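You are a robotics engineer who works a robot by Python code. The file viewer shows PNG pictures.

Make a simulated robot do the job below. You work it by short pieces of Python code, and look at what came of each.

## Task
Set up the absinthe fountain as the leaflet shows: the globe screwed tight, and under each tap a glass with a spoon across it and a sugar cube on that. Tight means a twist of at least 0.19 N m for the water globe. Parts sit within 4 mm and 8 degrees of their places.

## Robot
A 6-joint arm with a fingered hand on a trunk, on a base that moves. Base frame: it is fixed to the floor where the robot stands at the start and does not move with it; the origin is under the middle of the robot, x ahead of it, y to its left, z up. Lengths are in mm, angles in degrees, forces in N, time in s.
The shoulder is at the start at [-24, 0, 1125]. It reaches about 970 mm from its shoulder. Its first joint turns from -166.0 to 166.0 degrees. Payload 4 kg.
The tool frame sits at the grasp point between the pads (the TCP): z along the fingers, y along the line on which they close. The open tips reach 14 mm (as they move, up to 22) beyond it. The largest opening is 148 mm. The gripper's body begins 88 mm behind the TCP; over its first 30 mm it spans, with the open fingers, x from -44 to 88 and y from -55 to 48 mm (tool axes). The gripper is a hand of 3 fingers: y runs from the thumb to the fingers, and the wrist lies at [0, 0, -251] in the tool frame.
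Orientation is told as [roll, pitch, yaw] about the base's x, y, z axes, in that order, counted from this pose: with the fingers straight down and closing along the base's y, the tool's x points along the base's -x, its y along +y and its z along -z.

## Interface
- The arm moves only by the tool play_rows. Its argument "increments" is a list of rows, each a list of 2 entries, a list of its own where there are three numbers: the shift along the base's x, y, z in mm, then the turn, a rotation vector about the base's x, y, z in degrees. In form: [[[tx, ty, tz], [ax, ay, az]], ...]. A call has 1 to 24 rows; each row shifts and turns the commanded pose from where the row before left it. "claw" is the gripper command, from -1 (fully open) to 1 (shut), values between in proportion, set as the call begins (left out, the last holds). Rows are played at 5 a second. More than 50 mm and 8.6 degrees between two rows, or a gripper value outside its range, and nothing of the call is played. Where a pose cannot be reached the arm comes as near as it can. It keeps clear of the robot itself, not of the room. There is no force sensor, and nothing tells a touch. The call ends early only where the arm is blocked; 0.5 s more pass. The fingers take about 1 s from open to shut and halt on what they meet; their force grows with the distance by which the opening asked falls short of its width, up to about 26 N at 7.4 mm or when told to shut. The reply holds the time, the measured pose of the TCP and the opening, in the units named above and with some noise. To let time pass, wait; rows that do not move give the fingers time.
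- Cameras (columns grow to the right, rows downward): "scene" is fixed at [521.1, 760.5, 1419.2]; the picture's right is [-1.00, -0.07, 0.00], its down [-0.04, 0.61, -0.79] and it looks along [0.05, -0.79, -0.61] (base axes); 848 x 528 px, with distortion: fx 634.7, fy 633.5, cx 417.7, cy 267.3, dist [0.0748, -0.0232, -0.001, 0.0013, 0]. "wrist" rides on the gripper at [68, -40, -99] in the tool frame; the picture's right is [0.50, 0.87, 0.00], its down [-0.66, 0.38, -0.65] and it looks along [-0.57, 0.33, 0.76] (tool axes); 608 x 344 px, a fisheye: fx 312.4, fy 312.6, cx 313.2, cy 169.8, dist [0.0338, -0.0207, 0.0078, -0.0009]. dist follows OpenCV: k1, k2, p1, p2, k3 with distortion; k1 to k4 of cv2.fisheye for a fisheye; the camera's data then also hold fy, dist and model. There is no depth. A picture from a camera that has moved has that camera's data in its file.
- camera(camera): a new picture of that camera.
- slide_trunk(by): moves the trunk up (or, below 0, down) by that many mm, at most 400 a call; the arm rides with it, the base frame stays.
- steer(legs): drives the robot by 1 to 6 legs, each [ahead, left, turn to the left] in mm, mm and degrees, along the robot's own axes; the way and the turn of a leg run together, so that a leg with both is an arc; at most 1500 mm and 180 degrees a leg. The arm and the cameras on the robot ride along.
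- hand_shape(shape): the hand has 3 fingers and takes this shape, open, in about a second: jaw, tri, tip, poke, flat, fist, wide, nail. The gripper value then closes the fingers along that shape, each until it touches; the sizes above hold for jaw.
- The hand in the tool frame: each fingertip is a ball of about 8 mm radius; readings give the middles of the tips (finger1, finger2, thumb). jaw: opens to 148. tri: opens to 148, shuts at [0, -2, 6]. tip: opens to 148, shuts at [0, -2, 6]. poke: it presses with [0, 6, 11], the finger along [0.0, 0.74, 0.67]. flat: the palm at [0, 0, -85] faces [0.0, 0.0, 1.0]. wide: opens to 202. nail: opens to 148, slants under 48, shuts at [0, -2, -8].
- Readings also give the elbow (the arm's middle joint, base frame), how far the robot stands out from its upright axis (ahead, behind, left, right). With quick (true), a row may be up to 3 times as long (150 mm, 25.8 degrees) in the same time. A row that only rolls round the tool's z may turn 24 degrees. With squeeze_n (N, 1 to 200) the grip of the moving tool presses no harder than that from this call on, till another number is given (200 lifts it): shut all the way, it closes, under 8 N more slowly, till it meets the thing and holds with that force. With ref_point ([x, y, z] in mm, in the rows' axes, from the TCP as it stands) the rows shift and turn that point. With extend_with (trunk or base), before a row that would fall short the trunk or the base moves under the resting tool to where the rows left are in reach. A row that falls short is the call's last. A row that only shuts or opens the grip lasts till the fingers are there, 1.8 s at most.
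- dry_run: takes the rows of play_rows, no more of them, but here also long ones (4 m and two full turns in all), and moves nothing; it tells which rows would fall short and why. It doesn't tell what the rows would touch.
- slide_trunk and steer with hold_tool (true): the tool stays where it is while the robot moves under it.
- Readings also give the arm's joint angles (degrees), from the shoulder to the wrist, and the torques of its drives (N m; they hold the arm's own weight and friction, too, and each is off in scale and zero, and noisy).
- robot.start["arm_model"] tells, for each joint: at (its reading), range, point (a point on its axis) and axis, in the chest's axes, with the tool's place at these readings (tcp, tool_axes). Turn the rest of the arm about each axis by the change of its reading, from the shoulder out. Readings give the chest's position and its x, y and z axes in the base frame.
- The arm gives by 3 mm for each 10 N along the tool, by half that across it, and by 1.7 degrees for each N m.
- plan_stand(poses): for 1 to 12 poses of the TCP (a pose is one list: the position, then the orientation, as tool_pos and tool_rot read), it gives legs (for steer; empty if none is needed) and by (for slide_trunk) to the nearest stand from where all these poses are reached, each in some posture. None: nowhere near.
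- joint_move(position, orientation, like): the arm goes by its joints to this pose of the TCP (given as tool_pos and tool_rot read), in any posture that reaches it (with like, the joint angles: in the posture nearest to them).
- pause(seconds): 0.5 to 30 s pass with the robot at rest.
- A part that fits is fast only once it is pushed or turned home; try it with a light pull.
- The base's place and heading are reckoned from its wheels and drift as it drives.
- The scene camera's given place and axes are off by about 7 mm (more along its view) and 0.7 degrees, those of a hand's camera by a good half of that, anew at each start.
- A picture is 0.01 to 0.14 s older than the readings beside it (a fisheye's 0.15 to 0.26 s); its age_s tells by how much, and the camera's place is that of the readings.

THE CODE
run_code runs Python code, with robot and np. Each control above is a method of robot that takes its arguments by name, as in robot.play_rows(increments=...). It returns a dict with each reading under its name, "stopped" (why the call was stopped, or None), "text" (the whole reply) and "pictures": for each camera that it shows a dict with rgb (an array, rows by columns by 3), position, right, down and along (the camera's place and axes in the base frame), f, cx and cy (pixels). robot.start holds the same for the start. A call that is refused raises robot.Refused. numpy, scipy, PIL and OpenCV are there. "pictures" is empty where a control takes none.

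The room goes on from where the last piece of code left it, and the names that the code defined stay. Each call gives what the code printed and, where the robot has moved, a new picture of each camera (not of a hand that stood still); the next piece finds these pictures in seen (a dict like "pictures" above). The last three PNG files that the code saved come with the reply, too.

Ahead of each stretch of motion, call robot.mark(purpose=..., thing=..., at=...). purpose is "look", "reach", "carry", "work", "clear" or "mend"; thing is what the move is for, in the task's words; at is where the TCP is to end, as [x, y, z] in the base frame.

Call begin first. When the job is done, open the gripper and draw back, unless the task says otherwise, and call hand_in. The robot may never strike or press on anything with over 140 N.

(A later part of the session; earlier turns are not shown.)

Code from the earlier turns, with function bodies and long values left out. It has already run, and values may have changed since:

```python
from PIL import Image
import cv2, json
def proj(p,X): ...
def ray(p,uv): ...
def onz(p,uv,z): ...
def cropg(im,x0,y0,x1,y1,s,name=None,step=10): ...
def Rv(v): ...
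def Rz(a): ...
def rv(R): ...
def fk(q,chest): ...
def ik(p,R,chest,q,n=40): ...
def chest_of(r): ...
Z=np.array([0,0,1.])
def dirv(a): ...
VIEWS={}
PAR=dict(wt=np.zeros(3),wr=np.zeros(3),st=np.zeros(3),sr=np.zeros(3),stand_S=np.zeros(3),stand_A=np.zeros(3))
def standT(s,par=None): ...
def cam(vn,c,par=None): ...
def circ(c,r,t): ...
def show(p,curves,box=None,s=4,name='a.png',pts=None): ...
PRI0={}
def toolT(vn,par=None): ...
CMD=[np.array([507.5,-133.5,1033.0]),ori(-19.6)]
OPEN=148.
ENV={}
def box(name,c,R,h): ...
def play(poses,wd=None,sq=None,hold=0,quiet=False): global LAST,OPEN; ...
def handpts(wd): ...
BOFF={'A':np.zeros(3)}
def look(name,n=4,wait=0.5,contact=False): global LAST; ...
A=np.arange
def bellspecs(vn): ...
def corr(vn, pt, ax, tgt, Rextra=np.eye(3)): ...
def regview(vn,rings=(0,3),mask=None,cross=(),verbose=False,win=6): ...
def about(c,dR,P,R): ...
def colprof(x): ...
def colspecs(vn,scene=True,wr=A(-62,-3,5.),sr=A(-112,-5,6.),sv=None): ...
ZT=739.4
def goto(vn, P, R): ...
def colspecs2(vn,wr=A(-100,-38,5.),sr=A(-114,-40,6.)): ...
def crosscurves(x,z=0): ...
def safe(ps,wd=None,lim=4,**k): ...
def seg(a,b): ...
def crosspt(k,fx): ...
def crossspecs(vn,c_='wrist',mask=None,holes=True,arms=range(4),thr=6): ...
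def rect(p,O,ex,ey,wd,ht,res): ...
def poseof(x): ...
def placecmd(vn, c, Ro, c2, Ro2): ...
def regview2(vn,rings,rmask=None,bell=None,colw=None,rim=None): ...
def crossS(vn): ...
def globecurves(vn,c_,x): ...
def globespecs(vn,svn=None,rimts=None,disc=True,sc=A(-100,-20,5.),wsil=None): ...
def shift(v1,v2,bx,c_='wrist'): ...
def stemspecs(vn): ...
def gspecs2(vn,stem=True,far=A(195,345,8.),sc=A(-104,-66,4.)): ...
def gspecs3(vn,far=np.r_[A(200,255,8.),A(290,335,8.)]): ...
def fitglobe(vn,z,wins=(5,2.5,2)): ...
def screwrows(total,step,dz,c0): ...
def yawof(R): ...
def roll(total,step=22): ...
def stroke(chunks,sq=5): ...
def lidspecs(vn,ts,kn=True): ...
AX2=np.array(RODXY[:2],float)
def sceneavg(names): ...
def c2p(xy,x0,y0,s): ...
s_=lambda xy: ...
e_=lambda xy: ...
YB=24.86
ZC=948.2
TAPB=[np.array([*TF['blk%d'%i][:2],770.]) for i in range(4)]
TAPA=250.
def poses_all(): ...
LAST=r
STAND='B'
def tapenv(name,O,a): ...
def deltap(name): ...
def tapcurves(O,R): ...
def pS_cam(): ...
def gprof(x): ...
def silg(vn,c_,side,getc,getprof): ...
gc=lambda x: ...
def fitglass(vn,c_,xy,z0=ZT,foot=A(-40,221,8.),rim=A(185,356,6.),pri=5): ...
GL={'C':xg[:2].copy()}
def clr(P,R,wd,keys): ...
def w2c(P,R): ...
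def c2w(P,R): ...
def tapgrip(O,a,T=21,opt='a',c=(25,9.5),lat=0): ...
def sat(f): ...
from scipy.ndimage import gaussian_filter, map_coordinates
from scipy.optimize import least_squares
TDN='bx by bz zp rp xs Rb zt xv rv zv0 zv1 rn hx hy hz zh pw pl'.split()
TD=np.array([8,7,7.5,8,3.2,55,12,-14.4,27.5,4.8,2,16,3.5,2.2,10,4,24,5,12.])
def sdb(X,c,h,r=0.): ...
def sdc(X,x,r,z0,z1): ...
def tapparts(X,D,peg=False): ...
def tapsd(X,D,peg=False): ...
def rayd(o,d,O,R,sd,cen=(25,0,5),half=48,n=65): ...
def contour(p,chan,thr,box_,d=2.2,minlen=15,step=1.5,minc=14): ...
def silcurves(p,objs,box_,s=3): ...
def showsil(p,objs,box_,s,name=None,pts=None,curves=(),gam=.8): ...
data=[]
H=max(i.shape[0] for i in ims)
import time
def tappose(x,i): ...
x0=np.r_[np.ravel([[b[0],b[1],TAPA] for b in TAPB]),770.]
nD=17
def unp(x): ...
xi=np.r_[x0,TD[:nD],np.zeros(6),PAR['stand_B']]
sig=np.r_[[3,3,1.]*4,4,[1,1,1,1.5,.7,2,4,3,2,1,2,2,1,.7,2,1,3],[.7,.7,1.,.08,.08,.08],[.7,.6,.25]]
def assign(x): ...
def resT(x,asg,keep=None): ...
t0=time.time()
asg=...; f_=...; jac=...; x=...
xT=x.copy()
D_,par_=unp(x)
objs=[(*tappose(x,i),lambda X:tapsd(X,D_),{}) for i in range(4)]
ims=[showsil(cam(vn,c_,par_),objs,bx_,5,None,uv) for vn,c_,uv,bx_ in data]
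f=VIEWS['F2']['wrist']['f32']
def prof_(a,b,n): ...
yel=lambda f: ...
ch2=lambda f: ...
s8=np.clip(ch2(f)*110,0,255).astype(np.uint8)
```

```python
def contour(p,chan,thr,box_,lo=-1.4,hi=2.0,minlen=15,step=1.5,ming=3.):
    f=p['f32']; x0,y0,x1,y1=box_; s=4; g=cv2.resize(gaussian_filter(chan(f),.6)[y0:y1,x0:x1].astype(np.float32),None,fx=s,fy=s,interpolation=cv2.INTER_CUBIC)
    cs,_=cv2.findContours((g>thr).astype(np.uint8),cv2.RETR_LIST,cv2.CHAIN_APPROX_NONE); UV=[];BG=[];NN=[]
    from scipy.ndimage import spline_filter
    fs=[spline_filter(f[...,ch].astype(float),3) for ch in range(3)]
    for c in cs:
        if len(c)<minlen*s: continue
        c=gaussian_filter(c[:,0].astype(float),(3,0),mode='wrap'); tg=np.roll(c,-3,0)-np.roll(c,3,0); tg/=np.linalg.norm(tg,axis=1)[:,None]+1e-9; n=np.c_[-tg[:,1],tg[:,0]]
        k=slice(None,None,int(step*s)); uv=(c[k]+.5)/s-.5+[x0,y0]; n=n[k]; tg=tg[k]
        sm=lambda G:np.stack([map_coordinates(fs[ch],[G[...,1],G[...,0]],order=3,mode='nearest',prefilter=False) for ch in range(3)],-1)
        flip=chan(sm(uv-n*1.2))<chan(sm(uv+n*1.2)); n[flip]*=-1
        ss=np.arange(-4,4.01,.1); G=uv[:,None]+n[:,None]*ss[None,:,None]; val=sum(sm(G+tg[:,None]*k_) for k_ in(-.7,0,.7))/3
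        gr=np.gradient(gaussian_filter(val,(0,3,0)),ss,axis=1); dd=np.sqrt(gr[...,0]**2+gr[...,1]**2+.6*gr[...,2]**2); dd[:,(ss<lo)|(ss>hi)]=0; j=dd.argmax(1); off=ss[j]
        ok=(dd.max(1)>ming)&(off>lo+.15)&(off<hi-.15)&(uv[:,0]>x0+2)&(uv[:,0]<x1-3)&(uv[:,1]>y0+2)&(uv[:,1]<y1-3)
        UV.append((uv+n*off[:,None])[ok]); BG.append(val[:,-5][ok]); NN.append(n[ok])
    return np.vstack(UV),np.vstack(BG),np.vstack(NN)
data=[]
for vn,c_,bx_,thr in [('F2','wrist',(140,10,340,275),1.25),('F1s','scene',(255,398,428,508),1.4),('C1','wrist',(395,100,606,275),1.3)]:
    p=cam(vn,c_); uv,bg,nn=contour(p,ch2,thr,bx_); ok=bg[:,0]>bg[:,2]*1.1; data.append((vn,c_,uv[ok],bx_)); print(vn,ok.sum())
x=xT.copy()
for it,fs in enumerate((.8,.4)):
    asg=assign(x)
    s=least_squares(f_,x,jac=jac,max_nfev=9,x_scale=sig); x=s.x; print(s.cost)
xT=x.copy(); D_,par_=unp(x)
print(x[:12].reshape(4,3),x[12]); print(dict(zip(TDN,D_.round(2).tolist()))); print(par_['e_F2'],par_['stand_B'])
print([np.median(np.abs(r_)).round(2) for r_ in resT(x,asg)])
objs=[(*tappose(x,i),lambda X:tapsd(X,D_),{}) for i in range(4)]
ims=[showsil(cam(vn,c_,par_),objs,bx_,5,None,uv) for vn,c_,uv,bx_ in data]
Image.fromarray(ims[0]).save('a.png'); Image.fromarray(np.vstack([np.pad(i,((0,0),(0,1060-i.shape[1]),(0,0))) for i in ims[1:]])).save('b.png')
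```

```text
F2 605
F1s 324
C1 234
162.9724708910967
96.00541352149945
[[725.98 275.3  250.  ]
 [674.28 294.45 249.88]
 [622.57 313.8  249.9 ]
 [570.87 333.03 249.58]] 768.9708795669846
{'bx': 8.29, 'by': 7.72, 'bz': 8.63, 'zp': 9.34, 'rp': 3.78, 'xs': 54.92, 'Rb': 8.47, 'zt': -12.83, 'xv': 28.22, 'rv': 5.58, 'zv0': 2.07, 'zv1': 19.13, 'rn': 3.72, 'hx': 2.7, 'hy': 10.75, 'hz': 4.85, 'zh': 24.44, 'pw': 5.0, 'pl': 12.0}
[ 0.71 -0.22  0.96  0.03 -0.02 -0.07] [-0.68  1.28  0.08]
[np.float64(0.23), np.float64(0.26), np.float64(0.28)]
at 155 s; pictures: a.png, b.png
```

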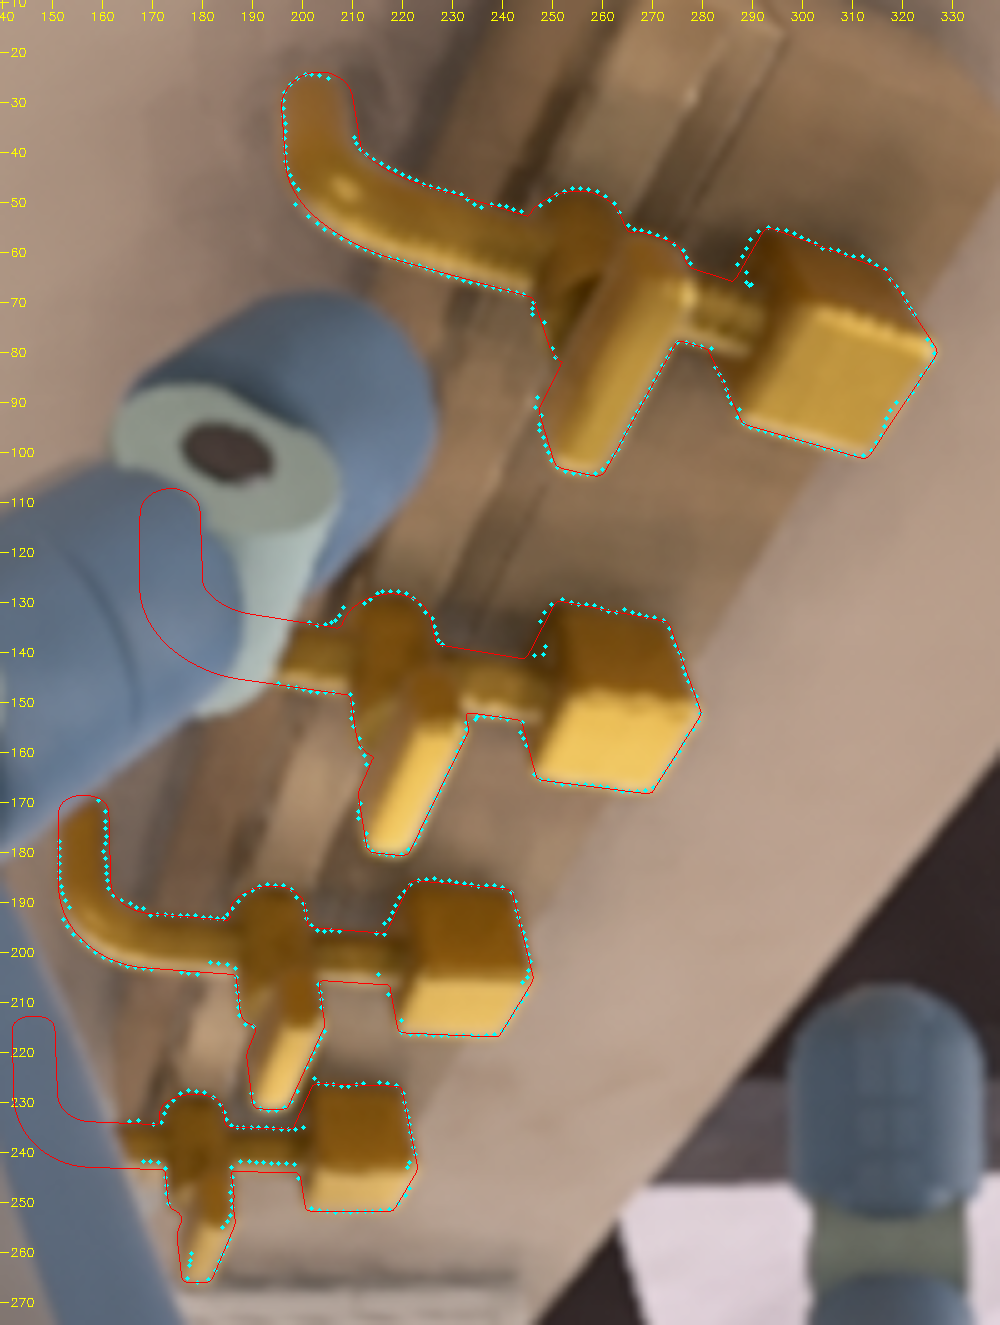

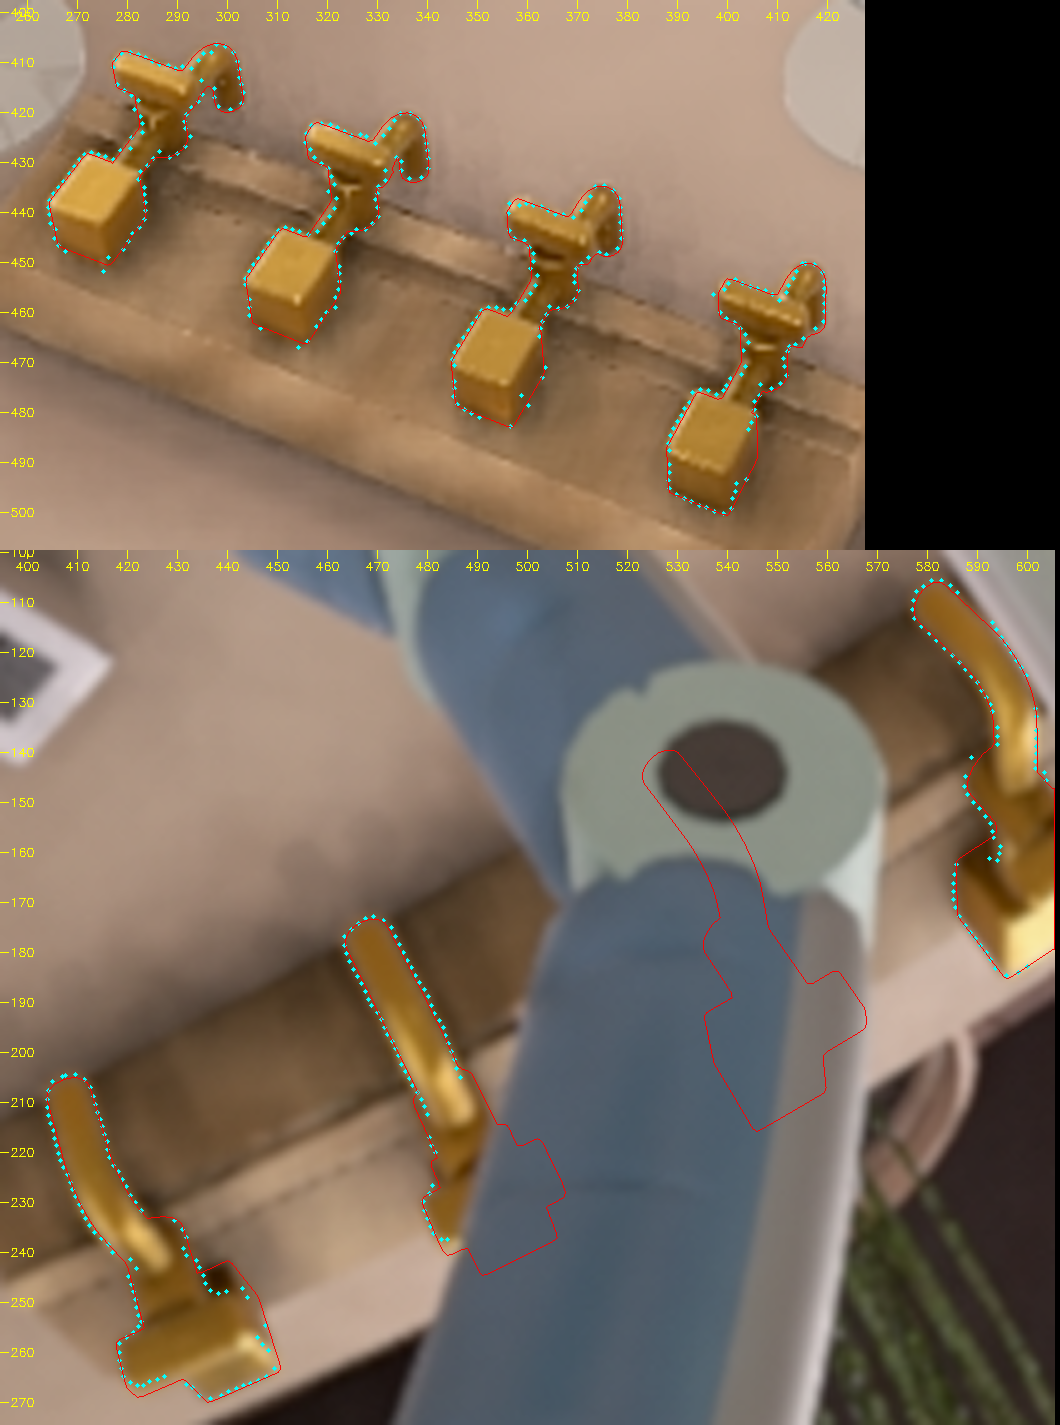

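```python
TD[:]=D_; PAR['e_F2']=par_['e_F2']; PAR['stand_B']=par_['stand_B']; PRI0['stand_B']=par_['stand_B'].copy()
TAPB=[tappose(xT,i)[0] for i in range(4)]; TAPA=249.8; RA=Rz(TAPA)
def sd_tap(X,O,R): return tapsd((X-O)@R,TD)
for i in range(4): deltap('T%d'%i); ENV['T%d'%i]=(sd_tap,TAPB[i],RA)
p=cam('F2','wrist')
for uv in [(265,55),(277,28),(285,15),(296,16),(277,55),(248,47),(262,20),(343,38)]:
    print(uv,[((onz(p,uv,TAPB[3][2]+z)-TAPB[3])@RA).round(1).tolist() for z in (-1,2)])
Dt=TD.copy(); Dt[[0,1,4,9,13,14,15]]-=.3
def link(w_,a):
    H=handpts(w_); k={30:0,150:1,270:2}[a]; h2,tip=H[12*k+7,:3],H[12*k+11,:3]; return h2+np.linspace(0,1,21)[:,None]*(tip-h2)
def meet(T,c,rad=10.3):
    P,R=tapgrip(np.zeros(3),0,T,'a',c); out=[]
    for a in (30,270):
        for w_ in np.arange(110,-.1,-.5):
            X=link(w_,a)@R.T+P; d=tapparts(X,Dt)-rad
            if d.min()<0: break
        k,j=np.unravel_index(d.argmin(),d.shape); g=np.array([(tapsd(X[j]+e*.01,Dt)-tapsd(X[j]-e*.01,Dt))/.02 for e in np.eye(3)])
        out.append('w%.0f %s j%d tip%s n%s d%s'%(w_,'bpvnh'[k],j,X[-1].round(1),g.round(2),d.min(1).round(1)))
    return out
for T,c in [(21,(25,9.5)),(21,(25,8)),(21,(23.5,9.5)),(21,(23.5,8)),(21,(27,8)),(24,(24,8))]:
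    for rad in (10.3,8.3): print(T,c,rad,*meet(T,c,rad),sep='  ')
```

```text
(265, 55) [[21.8, -1.9, -1.0], [23.1, -3.1, 2.0]]
(277, 28) [[23.0, -18.1, -1.0], [24.3, -19.0, 2.0]]
(285, 15) [[22.6, -26.0, -1.0], [23.9, -26.7, 2.0]]
(296, 16) [[17.1, -27.7, -1.0], [18.5, -28.4, 2.0]]
(277, 55) [[15.6, -4.0, -1.0], [17.0, -5.2, 2.0]]
(248, 47) [[32.4, -3.3, -1.0], [33.5, -4.5, 2.0]]
(262, 20) [[32.2, -19.3, -1.0], [33.3, -20.2, 2.0]]
(343, 38) [[-14.4, -27.1, -1.0], [-12.3, -27.9, 2.0]]
21  (25, 9.5)  10.3  w10 p j20 tip[ 17.8 -13.3  12.3] n[ 0.   -0.98  0.21] d[ 1.5 -0.1  1.3  3.8  1.6]  w72 p j20 tip[68.6 -0.  -7.2] n[1. 0. 0.] d[50.8 -0.1 26.  33.6 36.5]
21  (25, 9.5)  8.3  w6 p j20 tip[ 18.9 -11.4  11.9] n[ 0.   -0.98  0.22] d[ 3.5 -0.1  1.2  3.9  2.3]  w68 p j20 tip[66.7 -0.  -6.5] n[1. 0. 0.] d[50.8 -0.  26.  33.7 36.7]
21  (25, 8)  10.3  w10 p j20 tip[ 17.7 -13.6  10.8] n[ 0.   -0.99  0.11] d[ 1.5 -0.1  1.6  4.6  2.5]  w72 p j20 tip[68.6 -0.  -8.7] n[1. 0. 0.] d[51.  -0.1 26.4 34.4 37.3]
21  (25, 8)  8.3  w6 p j20 tip[ 18.7 -11.6  10.4] n[ 0.   -1.    0.09] d[ 3.5 -0.1  1.4  4.8  3.2]  w68 p j20 tip[66.7 -0.  -8. ] n[1. 0. 0.] d[51.  -0.  26.4 34.5 37.5]
21  (23.5, 9.5)  10.3  w10 p j20 tip[ 16.3 -13.3  12.3] n[ 0.   -0.98  0.21] d[ 0.2 -0.1  2.3  4.7  2.7]  w76 p j20 tip[68.7 -0.  -7.8] n[1. 0. 0.] d[51.  -0.  26.3 34.  36.9]
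21  (23.5, 9.5)  8.3  w6 p j20 tip[ 17.4 -11.4  11.9] n[ 0.   -0.98  0.22] d[ 2.1 -0.1  2.2  4.8  3.4]  w72 p j20 tip[66.6 -0.  -7. ] n[1. 0. 0.] d[50.8 -0.1 26.  33.9 36.8]
21  (23.5, 8)  10.3  w10 p j20 tip[ 16.2 -13.6  10.8] n[ 0.   -0.99  0.11] d[ 0.3 -0.1  2.5  5.4  3.6]  w76 p j20 tip[68.7 -0.  -9.3] n[1. 0. 0.] d[51.2 -0.  26.7 34.7 37.6]
21  (23.5, 8)  8.3  w6 p j20 tip[ 17.2 -11.6  10.4] n[ 0.   -1.    0.09] d[ 2.1 -0.1  2.4  5.7  4.3]  w72 p j20 tip[66.6 -0.  -8.5] n[1. 0. 0.] d[51.  -0.1 26.4 34.6 37.6]
21  (27, 8)  10.3  w10 p j20 tip[ 19.7 -13.6  10.8] n[ 0.   -0.99  0.11] d[ 3.2 -0.1  0.4  3.5  1.2]  w68 p j20 tip[68.7 -0.  -8. ] n[1. 0. 0.] d[51.  -0.  26.3 34.2 37.2]
21  (27, 8)  8.3  w6 p j20 tip[ 20.7 -11.6  10.4] n[ 0.   -1.    0.09] d[ 5.3 -0.1  0.2  3.8  1.9]  w64 p j20 tip[66.6 -0.  -7.2] n[1. 0. 0.] d[50.8 -0.1 26.1 34.  37.1]
24  (24, 8)  10.3  w10 p j20 tip[ 16.9 -13.6  11.2] n[ 0.   -0.99  0.13] d[ 0.8 -0.1  2.1  4.9  2.8]  w77 p j20 tip[ 68.7  -0.  -11.9] n[1. 0. 0.] d[51.7 -0.  27.5 36.3 39.2]
24  (24, 8)  8.3  w6 p j20 tip[ 17.9 -11.6  10.7] n[ 0.   -0.99  0.12] d[ 2.7 -0.1  2.   5.1  3.5]  w72 p j20 tip[ 66.6  -0.  -11. ] n[1. 0. 0.] d[51.5 -0.1 27.3 36.2 39.2]
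at 155 s; pictures: none, as the robot has not moved
```

```python
def rimtool(P,R,k):
    X=(circ([*GL[k],ZT+114.6],35.5,A(0,360,3.))-P)@R; j=np.hypot(X[:,0],X[:,1]).argmin(); return X[j].round(1),np.hypot(*X[j,:2]).round(1)
def globetool(P,R):
    X=np.vstack([circ([*AX2,z],r_,A(0,360,3.)) for r_,z in [(56.5,1039.5),(56.5,1059.5),(50.2,1074.5),(49.2,1100)]]); X=(X-P)@R; X=X[(X[:,2]<-80)]; j=np.hypot(X[:,0],X[:,1]).argmin(); return X[j].round(1),np.hypot(*X[j,:2]).round(1)
for T,c in [(19,(26.5,9)),(20,(26.5,9)),(21,(26.5,9)),(22,(26.5,9))]:
  for lat in (0,-6,6):
    P,R=tapgrip(TAPB[3],TAPA,T,'a',c,lat); P2,R2=tapgrip(np.array([*AX2,ZC])+dirv(YB)*45,YB,T,'a',c,lat)
    print(T,lat,rimtool(P,R,'C'),clr(P,R,72,['glassC']),globetool(P2,R2),clr(P2,R2,80,['globe']))
P,R=toolT('F2'); H=handpts(85.3); p=cam('F2','scene'); cv=[]
for h in H:
    c=R@h[:3]+P; d=c-p['position']; d/=np.linalg.norm(d); e1=np.cross(d,Z); e1/=np.linalg.norm(e1); e2=np.cross(d,e1); t=np.radians(A(0,361,15.)); cv.append(c+h[3]*(np.outer(np.cos(t),e1)+np.outer(np.sin(t),e2)))
show(p,[cv[i] for i in (3,7,11,15,19,23,27,31,35,-3,-2,-1)]+[circ([0,0,z],r_,A(0,361,10.))@R.T+P for r_,z in [(44,-92),(44,-110),(44,-136),(30,-160)]],[320,290,520,510],6,'a.png')
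```

```text
19 0 (array([ -7.5, -54.6, -93.2]), np.float64(55.2)) {'glassC': (6.5, 54)} (array([  0.8,  47.5, -85.8]), np.float64(47.5)) {'globe': (3.4, 42)}
19 -6 (array([ -0.8, -54.3, -93.7]), np.float64(54.3)) {'glassC': (5.1, 54)} (array([  4.6,  47.7, -85.8]), np.float64(47.9)) {'globe': (3.8, 42)}
19 6 (array([-14.2, -55.3, -92.5]), np.float64(57.1)) {'glassC': (9.5, 54)} (array([ -2.9,  47.9, -85.9]), np.float64(48.0)) {'globe': (3.8, 42)}
20 0 (array([ -7.5, -52.9, -94.2]), np.float64(53.4)) {'glassC': (4.6, 54)} (array([  0.8,  49.1, -85. ]), np.float64(49.1)) {'globe': (5.2, 42)}
20 -6 (array([ -0.7, -52.6, -94.7]), np.float64(52.6)) {'glassC': (3.2, 54)} (array([  4.5,  49.3, -85. ]), np.float64(49.5)) {'globe': (5.6, 42)}
20 6 (array([-14.3, -53.6, -93.5]), np.float64(55.5)) {'glassC': (7.7, 54)} (array([ -5.7,  49.2, -84.9]), np.float64(49.5)) {'globe': (5.6, 42)}
21 0 (array([ -7.5, -51.1, -95.1]), np.float64(51.7)) {'glassC': (2.7, 54)} (array([  0.8,  50.7, -84.1]), np.float64(50.7)) {'globe': (7.0, 42)}
21 -6 (array([ -0.6, -50.8, -95.6]), np.float64(50.8)) {'glassC': (1.2, 54)} (array([  4.4,  50.9, -84.1]), np.float64(51.1)) {'globe': (7.3, 42)}
21 6 (array([-14.4, -51.8, -94.4]), np.float64(53.8)) {'glassC': (6.0, 54)} (array([ -5.6,  50.8, -84. ]), np.float64(51.1)) {'globe': (7.3, 42)}
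22 0 (array([ -7.5, -49.4, -95.9]), np.float64(49.9)) {'glassC': (0.8, 54)} (array([  0.8,  52.2, -83.2]), np.float64(52.2)) {'globe': (8.7, 42)}
22 -6 (array([ -0.5, -49.1, -96.4]), np.float64(49.1)) {'glassC': (-0.7, 54)} (array([  4.3,  52.4, -83.2]), np.float64(52.6)) {'globe': (9.0, 42)}
22 6 (array([-12.7, -50.5, -95.6]), np.float64(52.1)) {'glassC': (4.2, 54)} (array([ -5.5,  52.3, -83.1]), np.float64(52.6)) {'globe': (9.0, 42)}
at 155 s; pictures: a.png
```

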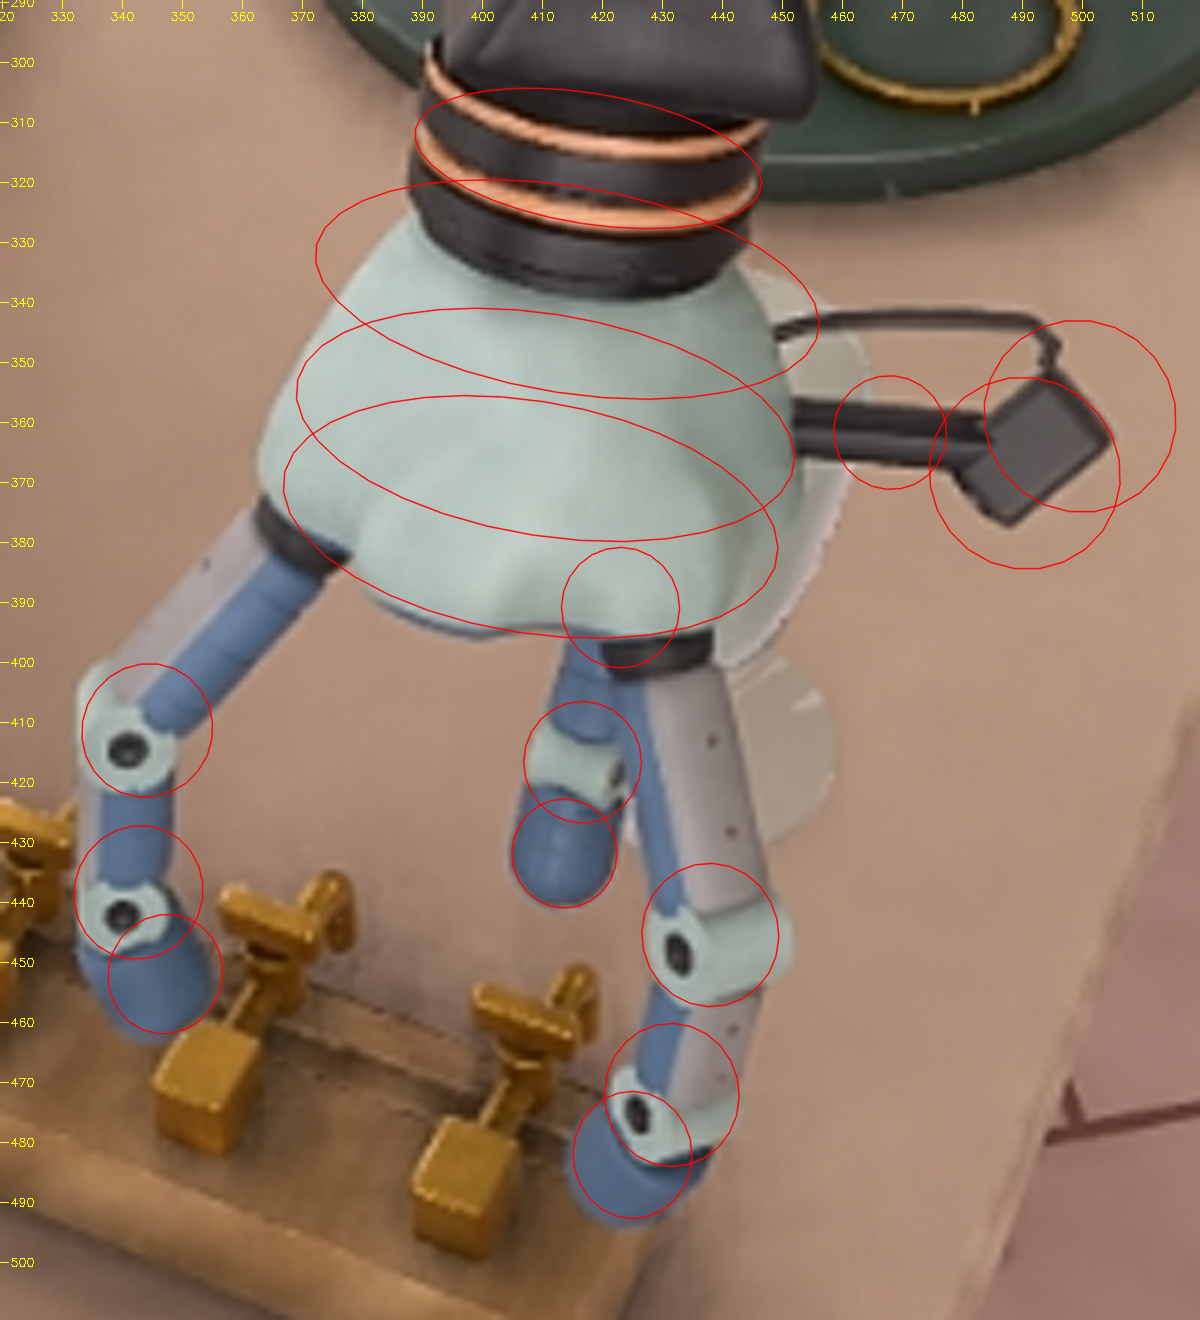

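```python
def goto(vn,P,R):
    P0,R0_=toolT(vn); c0,cR=VIEWS[vn]['cmd']; Rs,ts=standT(STAND)
    return c0+Rs.T@(P-P0), Rs.T@R@(R0_.T@Rs@cR)
GC=(26.5,9.); GT=19.5
P,R=toolT('F2'); print(P-c2w(*CMD)[0], rv(R@c2w(*CMD)[1].T))
BOFF['B']=BOFF['B']+.6*(P-c2w(*CMD)[0]); print(BOFF)
Pw,Rw=tapgrip(TAPB[3],TAPA,GT,'a',GC); Pg,Rg=goto('F2',Pw,Rw); o=dirv(TAPA)
print(Pg-CMD[0],(Pg-CMD[0])@RA)
def check(poses,wd=None,held=None,skip=(),q=None,ch=None,top=5,wd0=None,quiet=False):
    ch=ch or chest_of(LAST); q=np.array(LAST['joint angles'] if q is None else q,float); res={}; qs=[q]; emax=0
    wd=OPEN if wd is None else wd; wd0=OPEN if wd0 is None else wd0
    Rs,ts=standT(STAND)
    for i,(P,R) in enumerate(poses):
        P=P+BOFF[STAND]; q,e=ik(P,R,ch,q); qs.append(q); emax=max(emax,e)
        w_=wd0+np.clip(wd-wd0,-25*(i+.5),25*(i+.5)); H=handpts(w_)
        if held is not None: H=np.vstack([H,held])
        X=H[:,:3]@R.T+P; rad=H[:,3]; pts=fk(q,ch)[2]
        A=np.array([pts[3]+(pts[5]-pts[3])*t for t in np.linspace(0,1,9)]+[pts[1]+(pts[3]-pts[1])*t for t in np.linspace(.2,1,6)])
        X=np.vstack([X,A])@Rs.T+ts; rad=np.r_[rad,np.full(len(A),55.)]
        for k,o in ENV.items():
            if k in skip: continue
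            d=o[0](X,*o[1:])-rad; j=d.argmin()
            if k not in res or d[j]<res[k][0]: res[k]=(round(float(d[j]),1),i,int(j))
    qs=np.array(qs)
    if not quiet:
        print('n',len(poses),'ikerr',round(emax,1),'qend',qs[-1].round(0),'maxdq',np.abs(np.diff(qs,axis=0)).max(0).round(0),'min|J6|',np.abs(qs[:,5]).min().round(0))
        print('  clear',sorted(res.items(),key=lambda kv:kv[1][0])[:top])
    return qs,emax,res
box('rack',np.mean(TAPB,0)+RA@[9,0,-15.5],RA,[24,110,14.5]); box('ridge',np.mean(TAPB,0)+RA@[28.3,0,0],RA,[5.2,110,2])
ps=[(Pg+Z*z-o*d,Rg) for z,d in [(38,12),(28,7.5),(19,3.5),(13,1),(10,0)]]
for k in range(5): check(ps[k:k+1],80,wd0=80,top=4)
check([(Pg+Z*z,Rg) for z in (10,6.5,3,0)],50,wd0=50,skip=('T3',));
check([(Pg+Z*z,Rg) for z in (0,)],72,wd0=72,skip=('T3','T2'));
```

```text
[ 1.08 -0.28  1.11] [ 0.26 -0.05 -0.17]
{'A': array([-0.22, -0.99,  0.54]), 'B': array([ 3.52, -0.6 ,  3.2 ])}
[-10.99 -15.9  -49.59] [ 18.72  -4.82 -49.59]
n 1 ikerr 0.0 qend [-48.  47.   0.  94.  21.  20. -62.] maxdq [0. 1. 0. 0. 4. 0. 4.] min|J6| 20.0
  clear [('T3', (10.5, 0, 35)), ('glassC', (11.8, 0, 27)), ('T2', (27.7, 0, 23)), ('ridge', (29.5, 0, 35))]
n 1 ikerr 0.0 qend [-47.  48.   0.  95.  23.  19. -64.] maxdq [0. 2. 0. 1. 2. 2. 2.] min|J6| 19.0
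  clear [('T3', (5.2, 0, 35)), ('glassC', (8.9, 0, 27)), ('T2', (17.8, 0, 23)), ('ridge', (27.1, 0, 35))]
n 1 ikerr 0.0 qend [-47.  49.   0.  95.  25.  18. -66.] maxdq [0. 3. 0. 1. 1. 2. 1.] min|J6| 18.0
  clear [('T3', (3.7, 0, 35)), ('glassC', (6.8, 0, 27)), ('T2', (9.0, 0, 23)), ('rack', (26.6, 0, 23))]
n 1 ikerr 0.0 qend [-47.  49.   0.  95.  26.  18. -68.] maxdq [1. 3. 0. 1. 1. 3. 2.] min|J6| 18.0
  clear [('T2', (3.3, 0, 23)), ('T3', (4.5, 0, 35)), ('glassC', (5.7, 0, 27)), ('rack', (20.6, 0, 23))]
n 1 ikerr 0.0 qend [-47.  50.   0.  95.  27.  17. -68.] maxdq [1. 3. 0. 1. 1. 3. 3.] min|J6| 17.0
  clear [('T2', (0.5, 0, 23)), ('T3', (5.2, 0, 35)), ('glassC', (5.3, 0, 27)), ('rack', (17.6, 0, 23))]
n 4 ikerr 0.0 qend [-47.  51.   0.  95.  28.  17. -70.] maxdq [1. 3. 0. 1. 1. 3. 3.] min|J6| 17.0
  clear [('T2', (2.9, 3, 21)), ('rack', (5.1, 3, 23)), ('glassC', (5.8, 3, 54)), ('ridge', (8.1, 3, 23)), ('table', (16.2, 3, 35))]
n 1 ikerr 0.0 qend [-47.  51.   0.  95.  28.  17. -70.] maxdq [1. 5. 0. 1. 2. 4. 4.] min|J6| 17.0
  clear [('glassC', (5.8, 0, 54)), ('rack', (6.9, 0, 23)), ('table', (12.5, 0, 35)), ('ridge', (13.3, 0, 23)), ('T1', (44.1, 0, 18))]
at 155 s; pictures: none, as the robot has not moved
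```

```python
ps=[(Pg+Z*z-o*d,Rg) for z,d in [(41,13),(30,7.5),(20,3),(13,0)]]
safe(ps,79,lim=2)
r=play(ps,wd=79)
v=look('F3',n=6)
def fittap(vn,O,R,box_,thr=1.25,peg=False,free=(1,1,1,1,1,1),sig=(3,3,3,4,4,4),extra=(),s=5,name='a.png',mask=None,D=None,gate=2.5):
    D=TD if D is None else D; dat=[]
    for vn_,c_,bx_,th_ in [(vn,'wrist',box_,thr)]+list(extra):
        p=cam(vn_,c_); uv,bg,nn=contour(p,ch2,th_,bx_); ok=bg[:,0]>bg[:,2]*.93
        if mask is not None and c_=='wrist': ok&=mask(uv)
        dat.append((p,uv[ok],ray(p,uv[ok]),bx_))
    sg=np.array(sig,float)*np.where(np.array(free)>0,1,1e-3); sd=lambda X:tapsd(X,D,peg); cen=np.array([25,0,10.])
    def pose(x): R2=R@Rv(x[3:]); return O+R@(x[:3]+cen)-R2@cen,R2
    def res(x): 
        o_=[]
        for p,uv,d,_ in dat: s_,t=rayd(p['position'],d,*pose(x),sd,n=49); o_.append(s_/t*p['f'])
        return np.concatenate(o_)
    x=np.zeros(6); keep=np.abs(res(x))<12
    for fs in (3,1,.4):
        if fs==.4: keep=np.abs(res(x))<gate
        def f_(x): r_=res(x)[keep]; return np.r_[np.sign(r_)*fs*np.sqrt(np.log1p((r_/fs)**2))*2,x/sg]
        jac=lambda x:np.array([(f_(x+e*sg*.01)-f_(x-e*sg*.01))/(.02*(e@sg)) for e in np.eye(6)]).T
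        sol=least_squares(f_,x,jac=jac,max_nfev=12,x_scale=sg); x=sol.x
    print('dx',x,'+-',np.sqrt(np.diag(np.linalg.inv(sol.jac.T@sol.jac))),'n',keep.sum(),'med',np.median(np.abs(res(x)[keep])).round(2))
    O2,R2=pose(x); ims=[showsil(p,[(O2,R2,sd,{})],bx_,s if i==0 else 9,None,uv) for i,(p,uv,d,bx_) in enumerate(dat)]
    H=max(i.shape[0] for i in ims); Image.fromarray(np.hstack([np.pad(i,((0,H-i.shape[0]),(0,0),(0,0))) for i in ims])).save(name)
    return O2,R2
def tapbox(p,O,R,m=14):
    uv=proj(p,np.array([[x,y,z] for x in(-8,59) for y in(-10,10) for z in(-13,29)])@R.T+O); h,w_=p['rgb'].shape[:2]
    return (int(max(0,uv[:,0].min()-m)),int(max(0,uv[:,1].min()-m)),int(min(w_,uv[:,0].max()+m)),int(min(h,uv[:,1].max()+m)))
O3,R3=fittap('F3',TAPB[3],RA,tapbox(cam('F3','wrist'),TAPB[3],RA),sig=(2,2,2,.3,.3,.5))
P,R=toolT('F3'); print('tip plane centre in tap frame',(P+R[:,2]*6-O3)@R3, rv(R3.T@R@tapgrip(np.zeros(3),0,GT,'a',GC)[1].T))
cropg(v['scene']['rgb'],340,300,520,528,4,'b.png')
```

```text
n 4 ikerr 0.3 qend [-47.  49.   0.  96.  26.  18. -68.] maxdq [0. 1. 0. 1. 4. 1. 4.] min|J6| 18.0
  clear [('T2', (3.3, 3, 23)), ('T3', (4.2, 2, 35)), ('glassC', (4.8, 3, 27)), ('rack', (20.5, 3, 23)), ('ridge', (24.3, 3, 23))]
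t 156.0 pos [560.9, 305.1, 794.8] err [ 2.51 -0.55  1.82] [ 0.22 -0.15 -0.09] w 77.8 q [-46.7, 49.1, 0.0, 96.1, 27.7, 17.0, -69.3] 
   tq [-2.2, -20.98, 0.1, -5.72, 0.06, -0.05, -0.05] tips [[41.5, 24.0, 6.3], [-41.4, 23.0, 5.0], [0.4, -46.9, 6.2]]
F3 P [561.23 305.02 795.36] read-Pm [ 0.06 -0.01 -0.31] Pm-cmd-b [-0.97 -0.04 -1.18] rot-cmd [ 0.24 -0.21 -0.09] w 77.8
dx [-0.39  0.21 -0.83 -0.08 -0.2   0.04] +- [0.13 0.11 0.14 0.2  0.11 0.1 ] n 214 med 0.23
tip plane centre in tap frame [27.23 -1.28 21.56] [0.23 0.24 0.04]
at 156 s; pictures: scene, wrist, a.png, b.png
```

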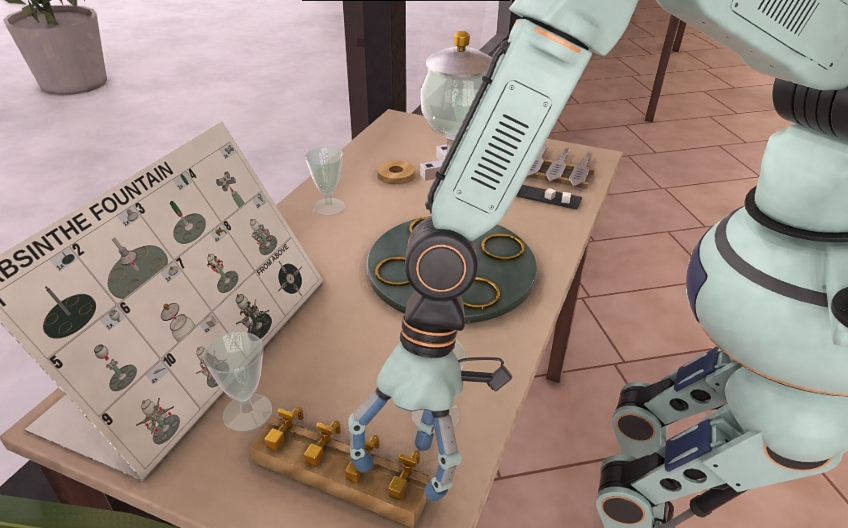

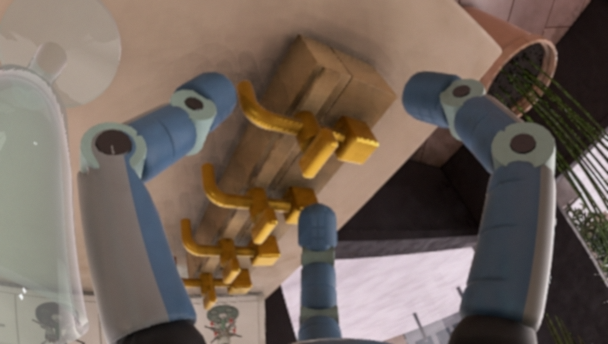

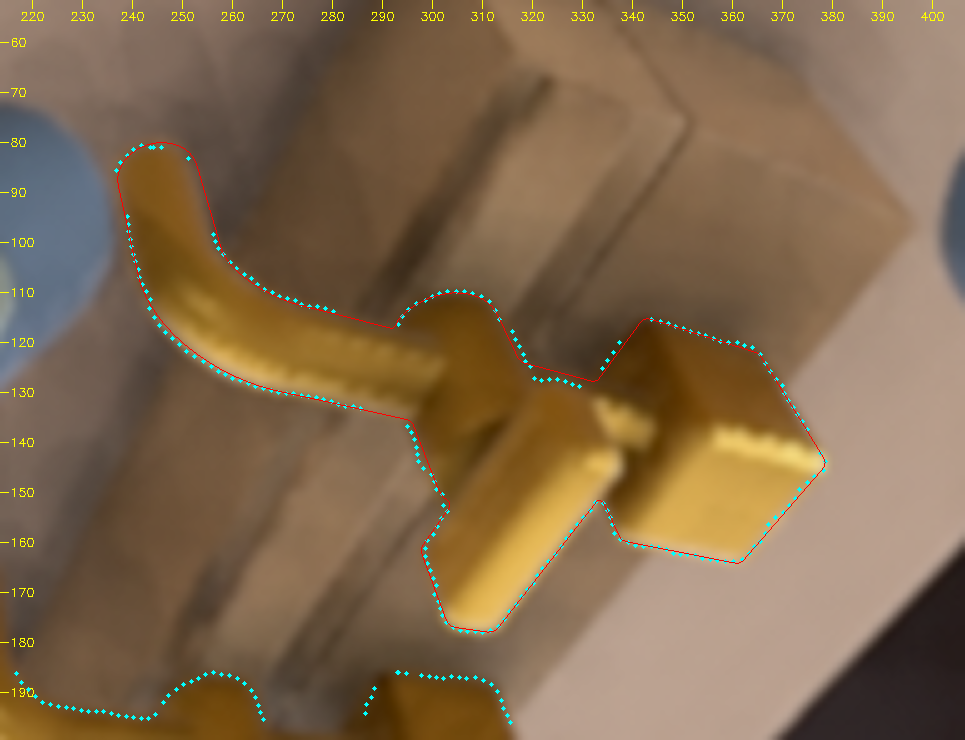

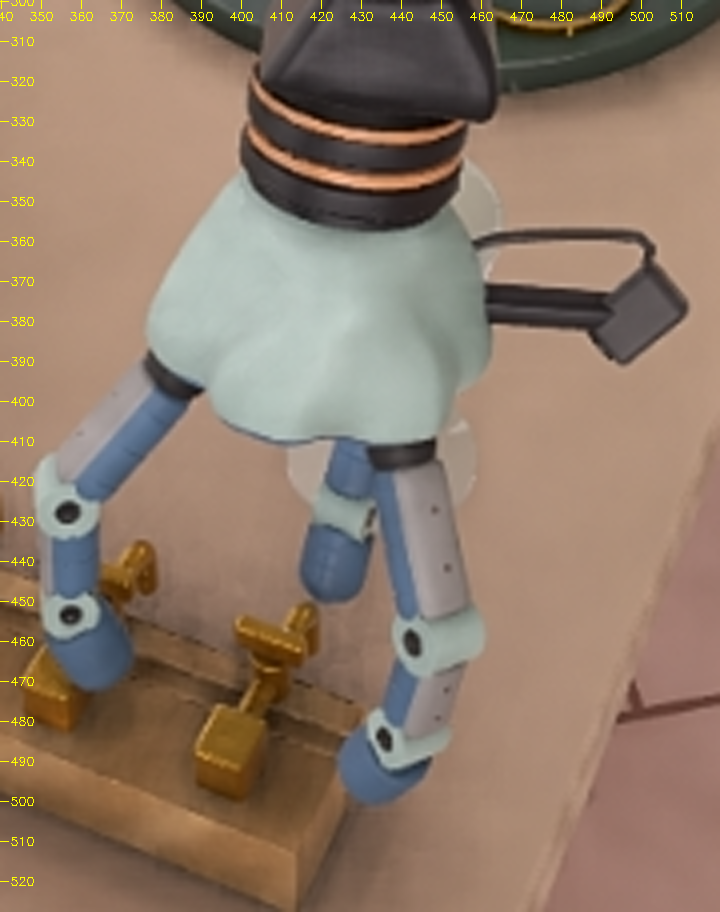

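```python
d=RA@(np.array([GC[0],0,GC[1]])-(P+R[:,2]*6-O3)@R3); P0_,R0__=CMD
ps=[(P0_+d*[1,1,k],R0__) for k in (0,.08,.35,.7,1)]
r=play(ps,wd=48,sq=3)
v=look('F4',n=4,wait=0)
O4,R4=fittap('F4',O3,R3,tapbox(cam('F4','wrist'),TAPB[3],RA),sig=(2,2,2,1,1,1))
P,R=toolT('F4'); print('tip plane centre in tap frame',(P+R[:,2]*6-O4)@R4)
cropg(v['scene']['rgb'],340,400,480,528,7,'b.png')
```

```text
t 157.8 pos [561.4, 305.2, 781.8] err [ 1.56 -0.69  1.38] [-0.02  0.05  0.01] w 64.2 q [-46.6, 50.9, 0.0, 95.1, 27.7, 16.6, -69.5] 
   tq [-3.33, -20.97, -0.23, -6.3, 0.26, -0.15, -0.06] tips [[32.7, 18.4, 5.1], [-32.7, 18.6, 5.8], [0.7, -41.6, 5.5]]
F4 P [561.86 305.09 782.49] read-Pm [ 0.18  0.19 -0.2 ] Pm-cmd-b [-2.15 -0.28 -1.63] rot-cmd [ 0.01  0.05 -0.07] w 64.2
dx [-0.2  -0.75  1.11  0.61  0.11 -0.16] +- [0.17 0.14 0.16 0.3  0.14 0.12] n 186 med 0.21
tip plane centre in tap frame [27.13  0.02  7.57]
at 159 s; pictures: scene, wrist, a.png, b.png
```

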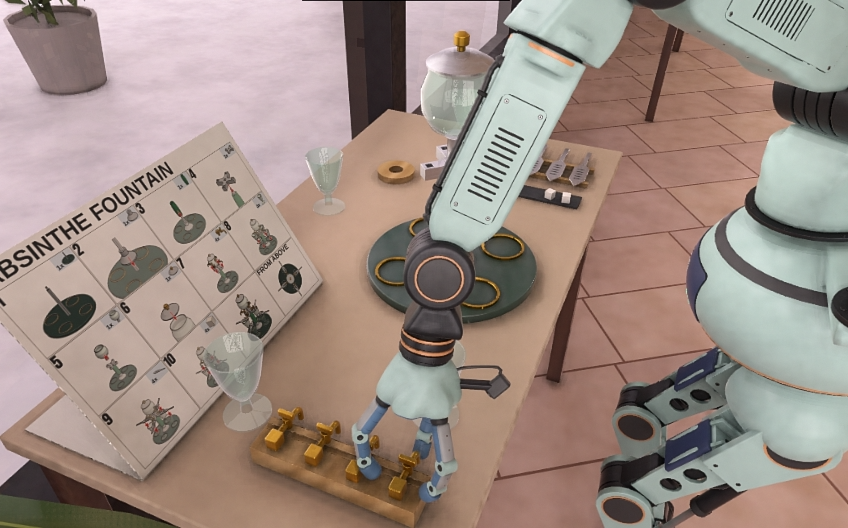

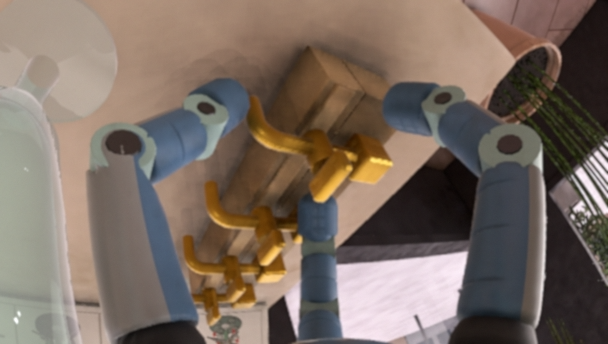

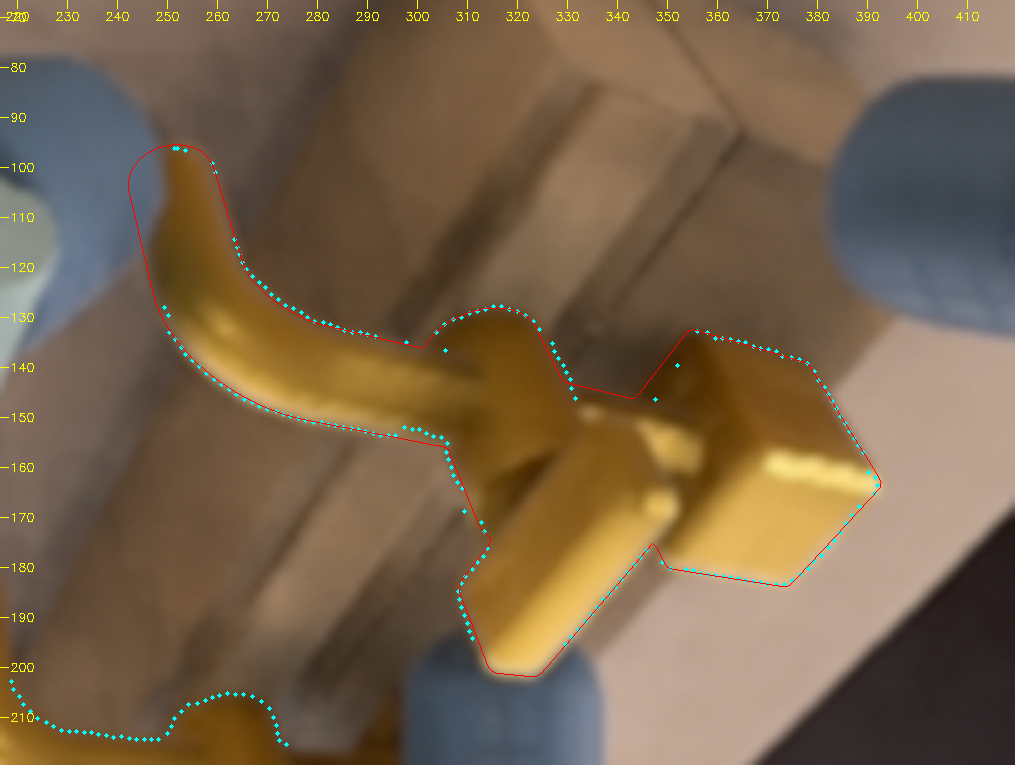

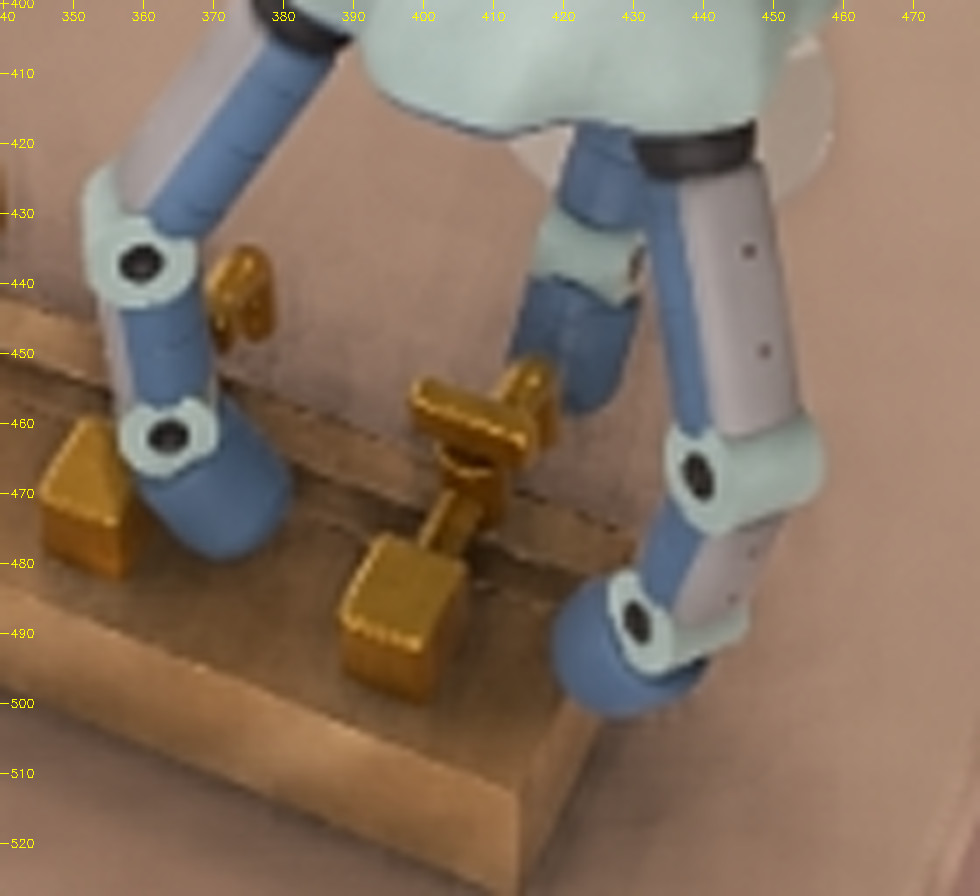

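```python
P0_,R0__=CMD
r=play([(P0_+RA@[-.3,0,1.0],R0__)],wd=0,sq=18,hold=2)
v=look('F5',n=4,wait=0.5,contact=True)
print(LAST['fingertips'],LAST['joint torques'])
O5,R5=fittap('F5',O4,R4,tapbox(cam('F5','wrist'),TAPB[3],RA,30),sig=(2,2,2,2,2,2))
P,R=toolT('F5'); print('tip plane centre in tap frame',(P+R[:,2]*6-O5)@R5,O5-TAPB[3],rv(RA.T@R5))
cropg(v['scene']['rgb'],340,400,480,528,7,'b.png')
```

```text
t 161.8 pos [559.0, 301.6, 780.6] err [-0.95 -4.57 -0.82] [-0.42  0.41  0.11] w 46.1 q [-46.5, 50.9, 0.0, 95.3, 26.6, 16.8, -68.6] 
   tq [-9.02, -27.08, -0.5, -12.51, 1.44, -1.33, -0.02] tips [[11.5, 6.8, 0.2], [-12.2, 6.3, -0.7], [1.0, -35.2, 4.7]]
F5 P [559.08 300.85 781.06] read-Pm [-0.28  0.85 -0.46] Pm-cmd-b [-4.39 -4.72 -3.57] rot-cmd [-0.41  0.4  -0.04] w 45.8
[[11.6, 5.8, 0.4], [-12.2, 6.3, -0.7], [1.0, -35.2, 4.7]] [-9.26, -26.91, -0.53, -12.58, 1.44, -1.37, -0.02]
dx [ 0.39 -0.86  0.35  0.02 -1.25 -0.64] +- [0.32 0.24 0.27 0.53 0.17 0.19] n 113 med 0.15
tip plane centre in tap frame [31.64 -0.21  5.63] [-0.94  0.3   0.04] [ 0.55 -1.33 -0.77]
at 162 s; pictures: scene, wrist, a.png, b.png
```

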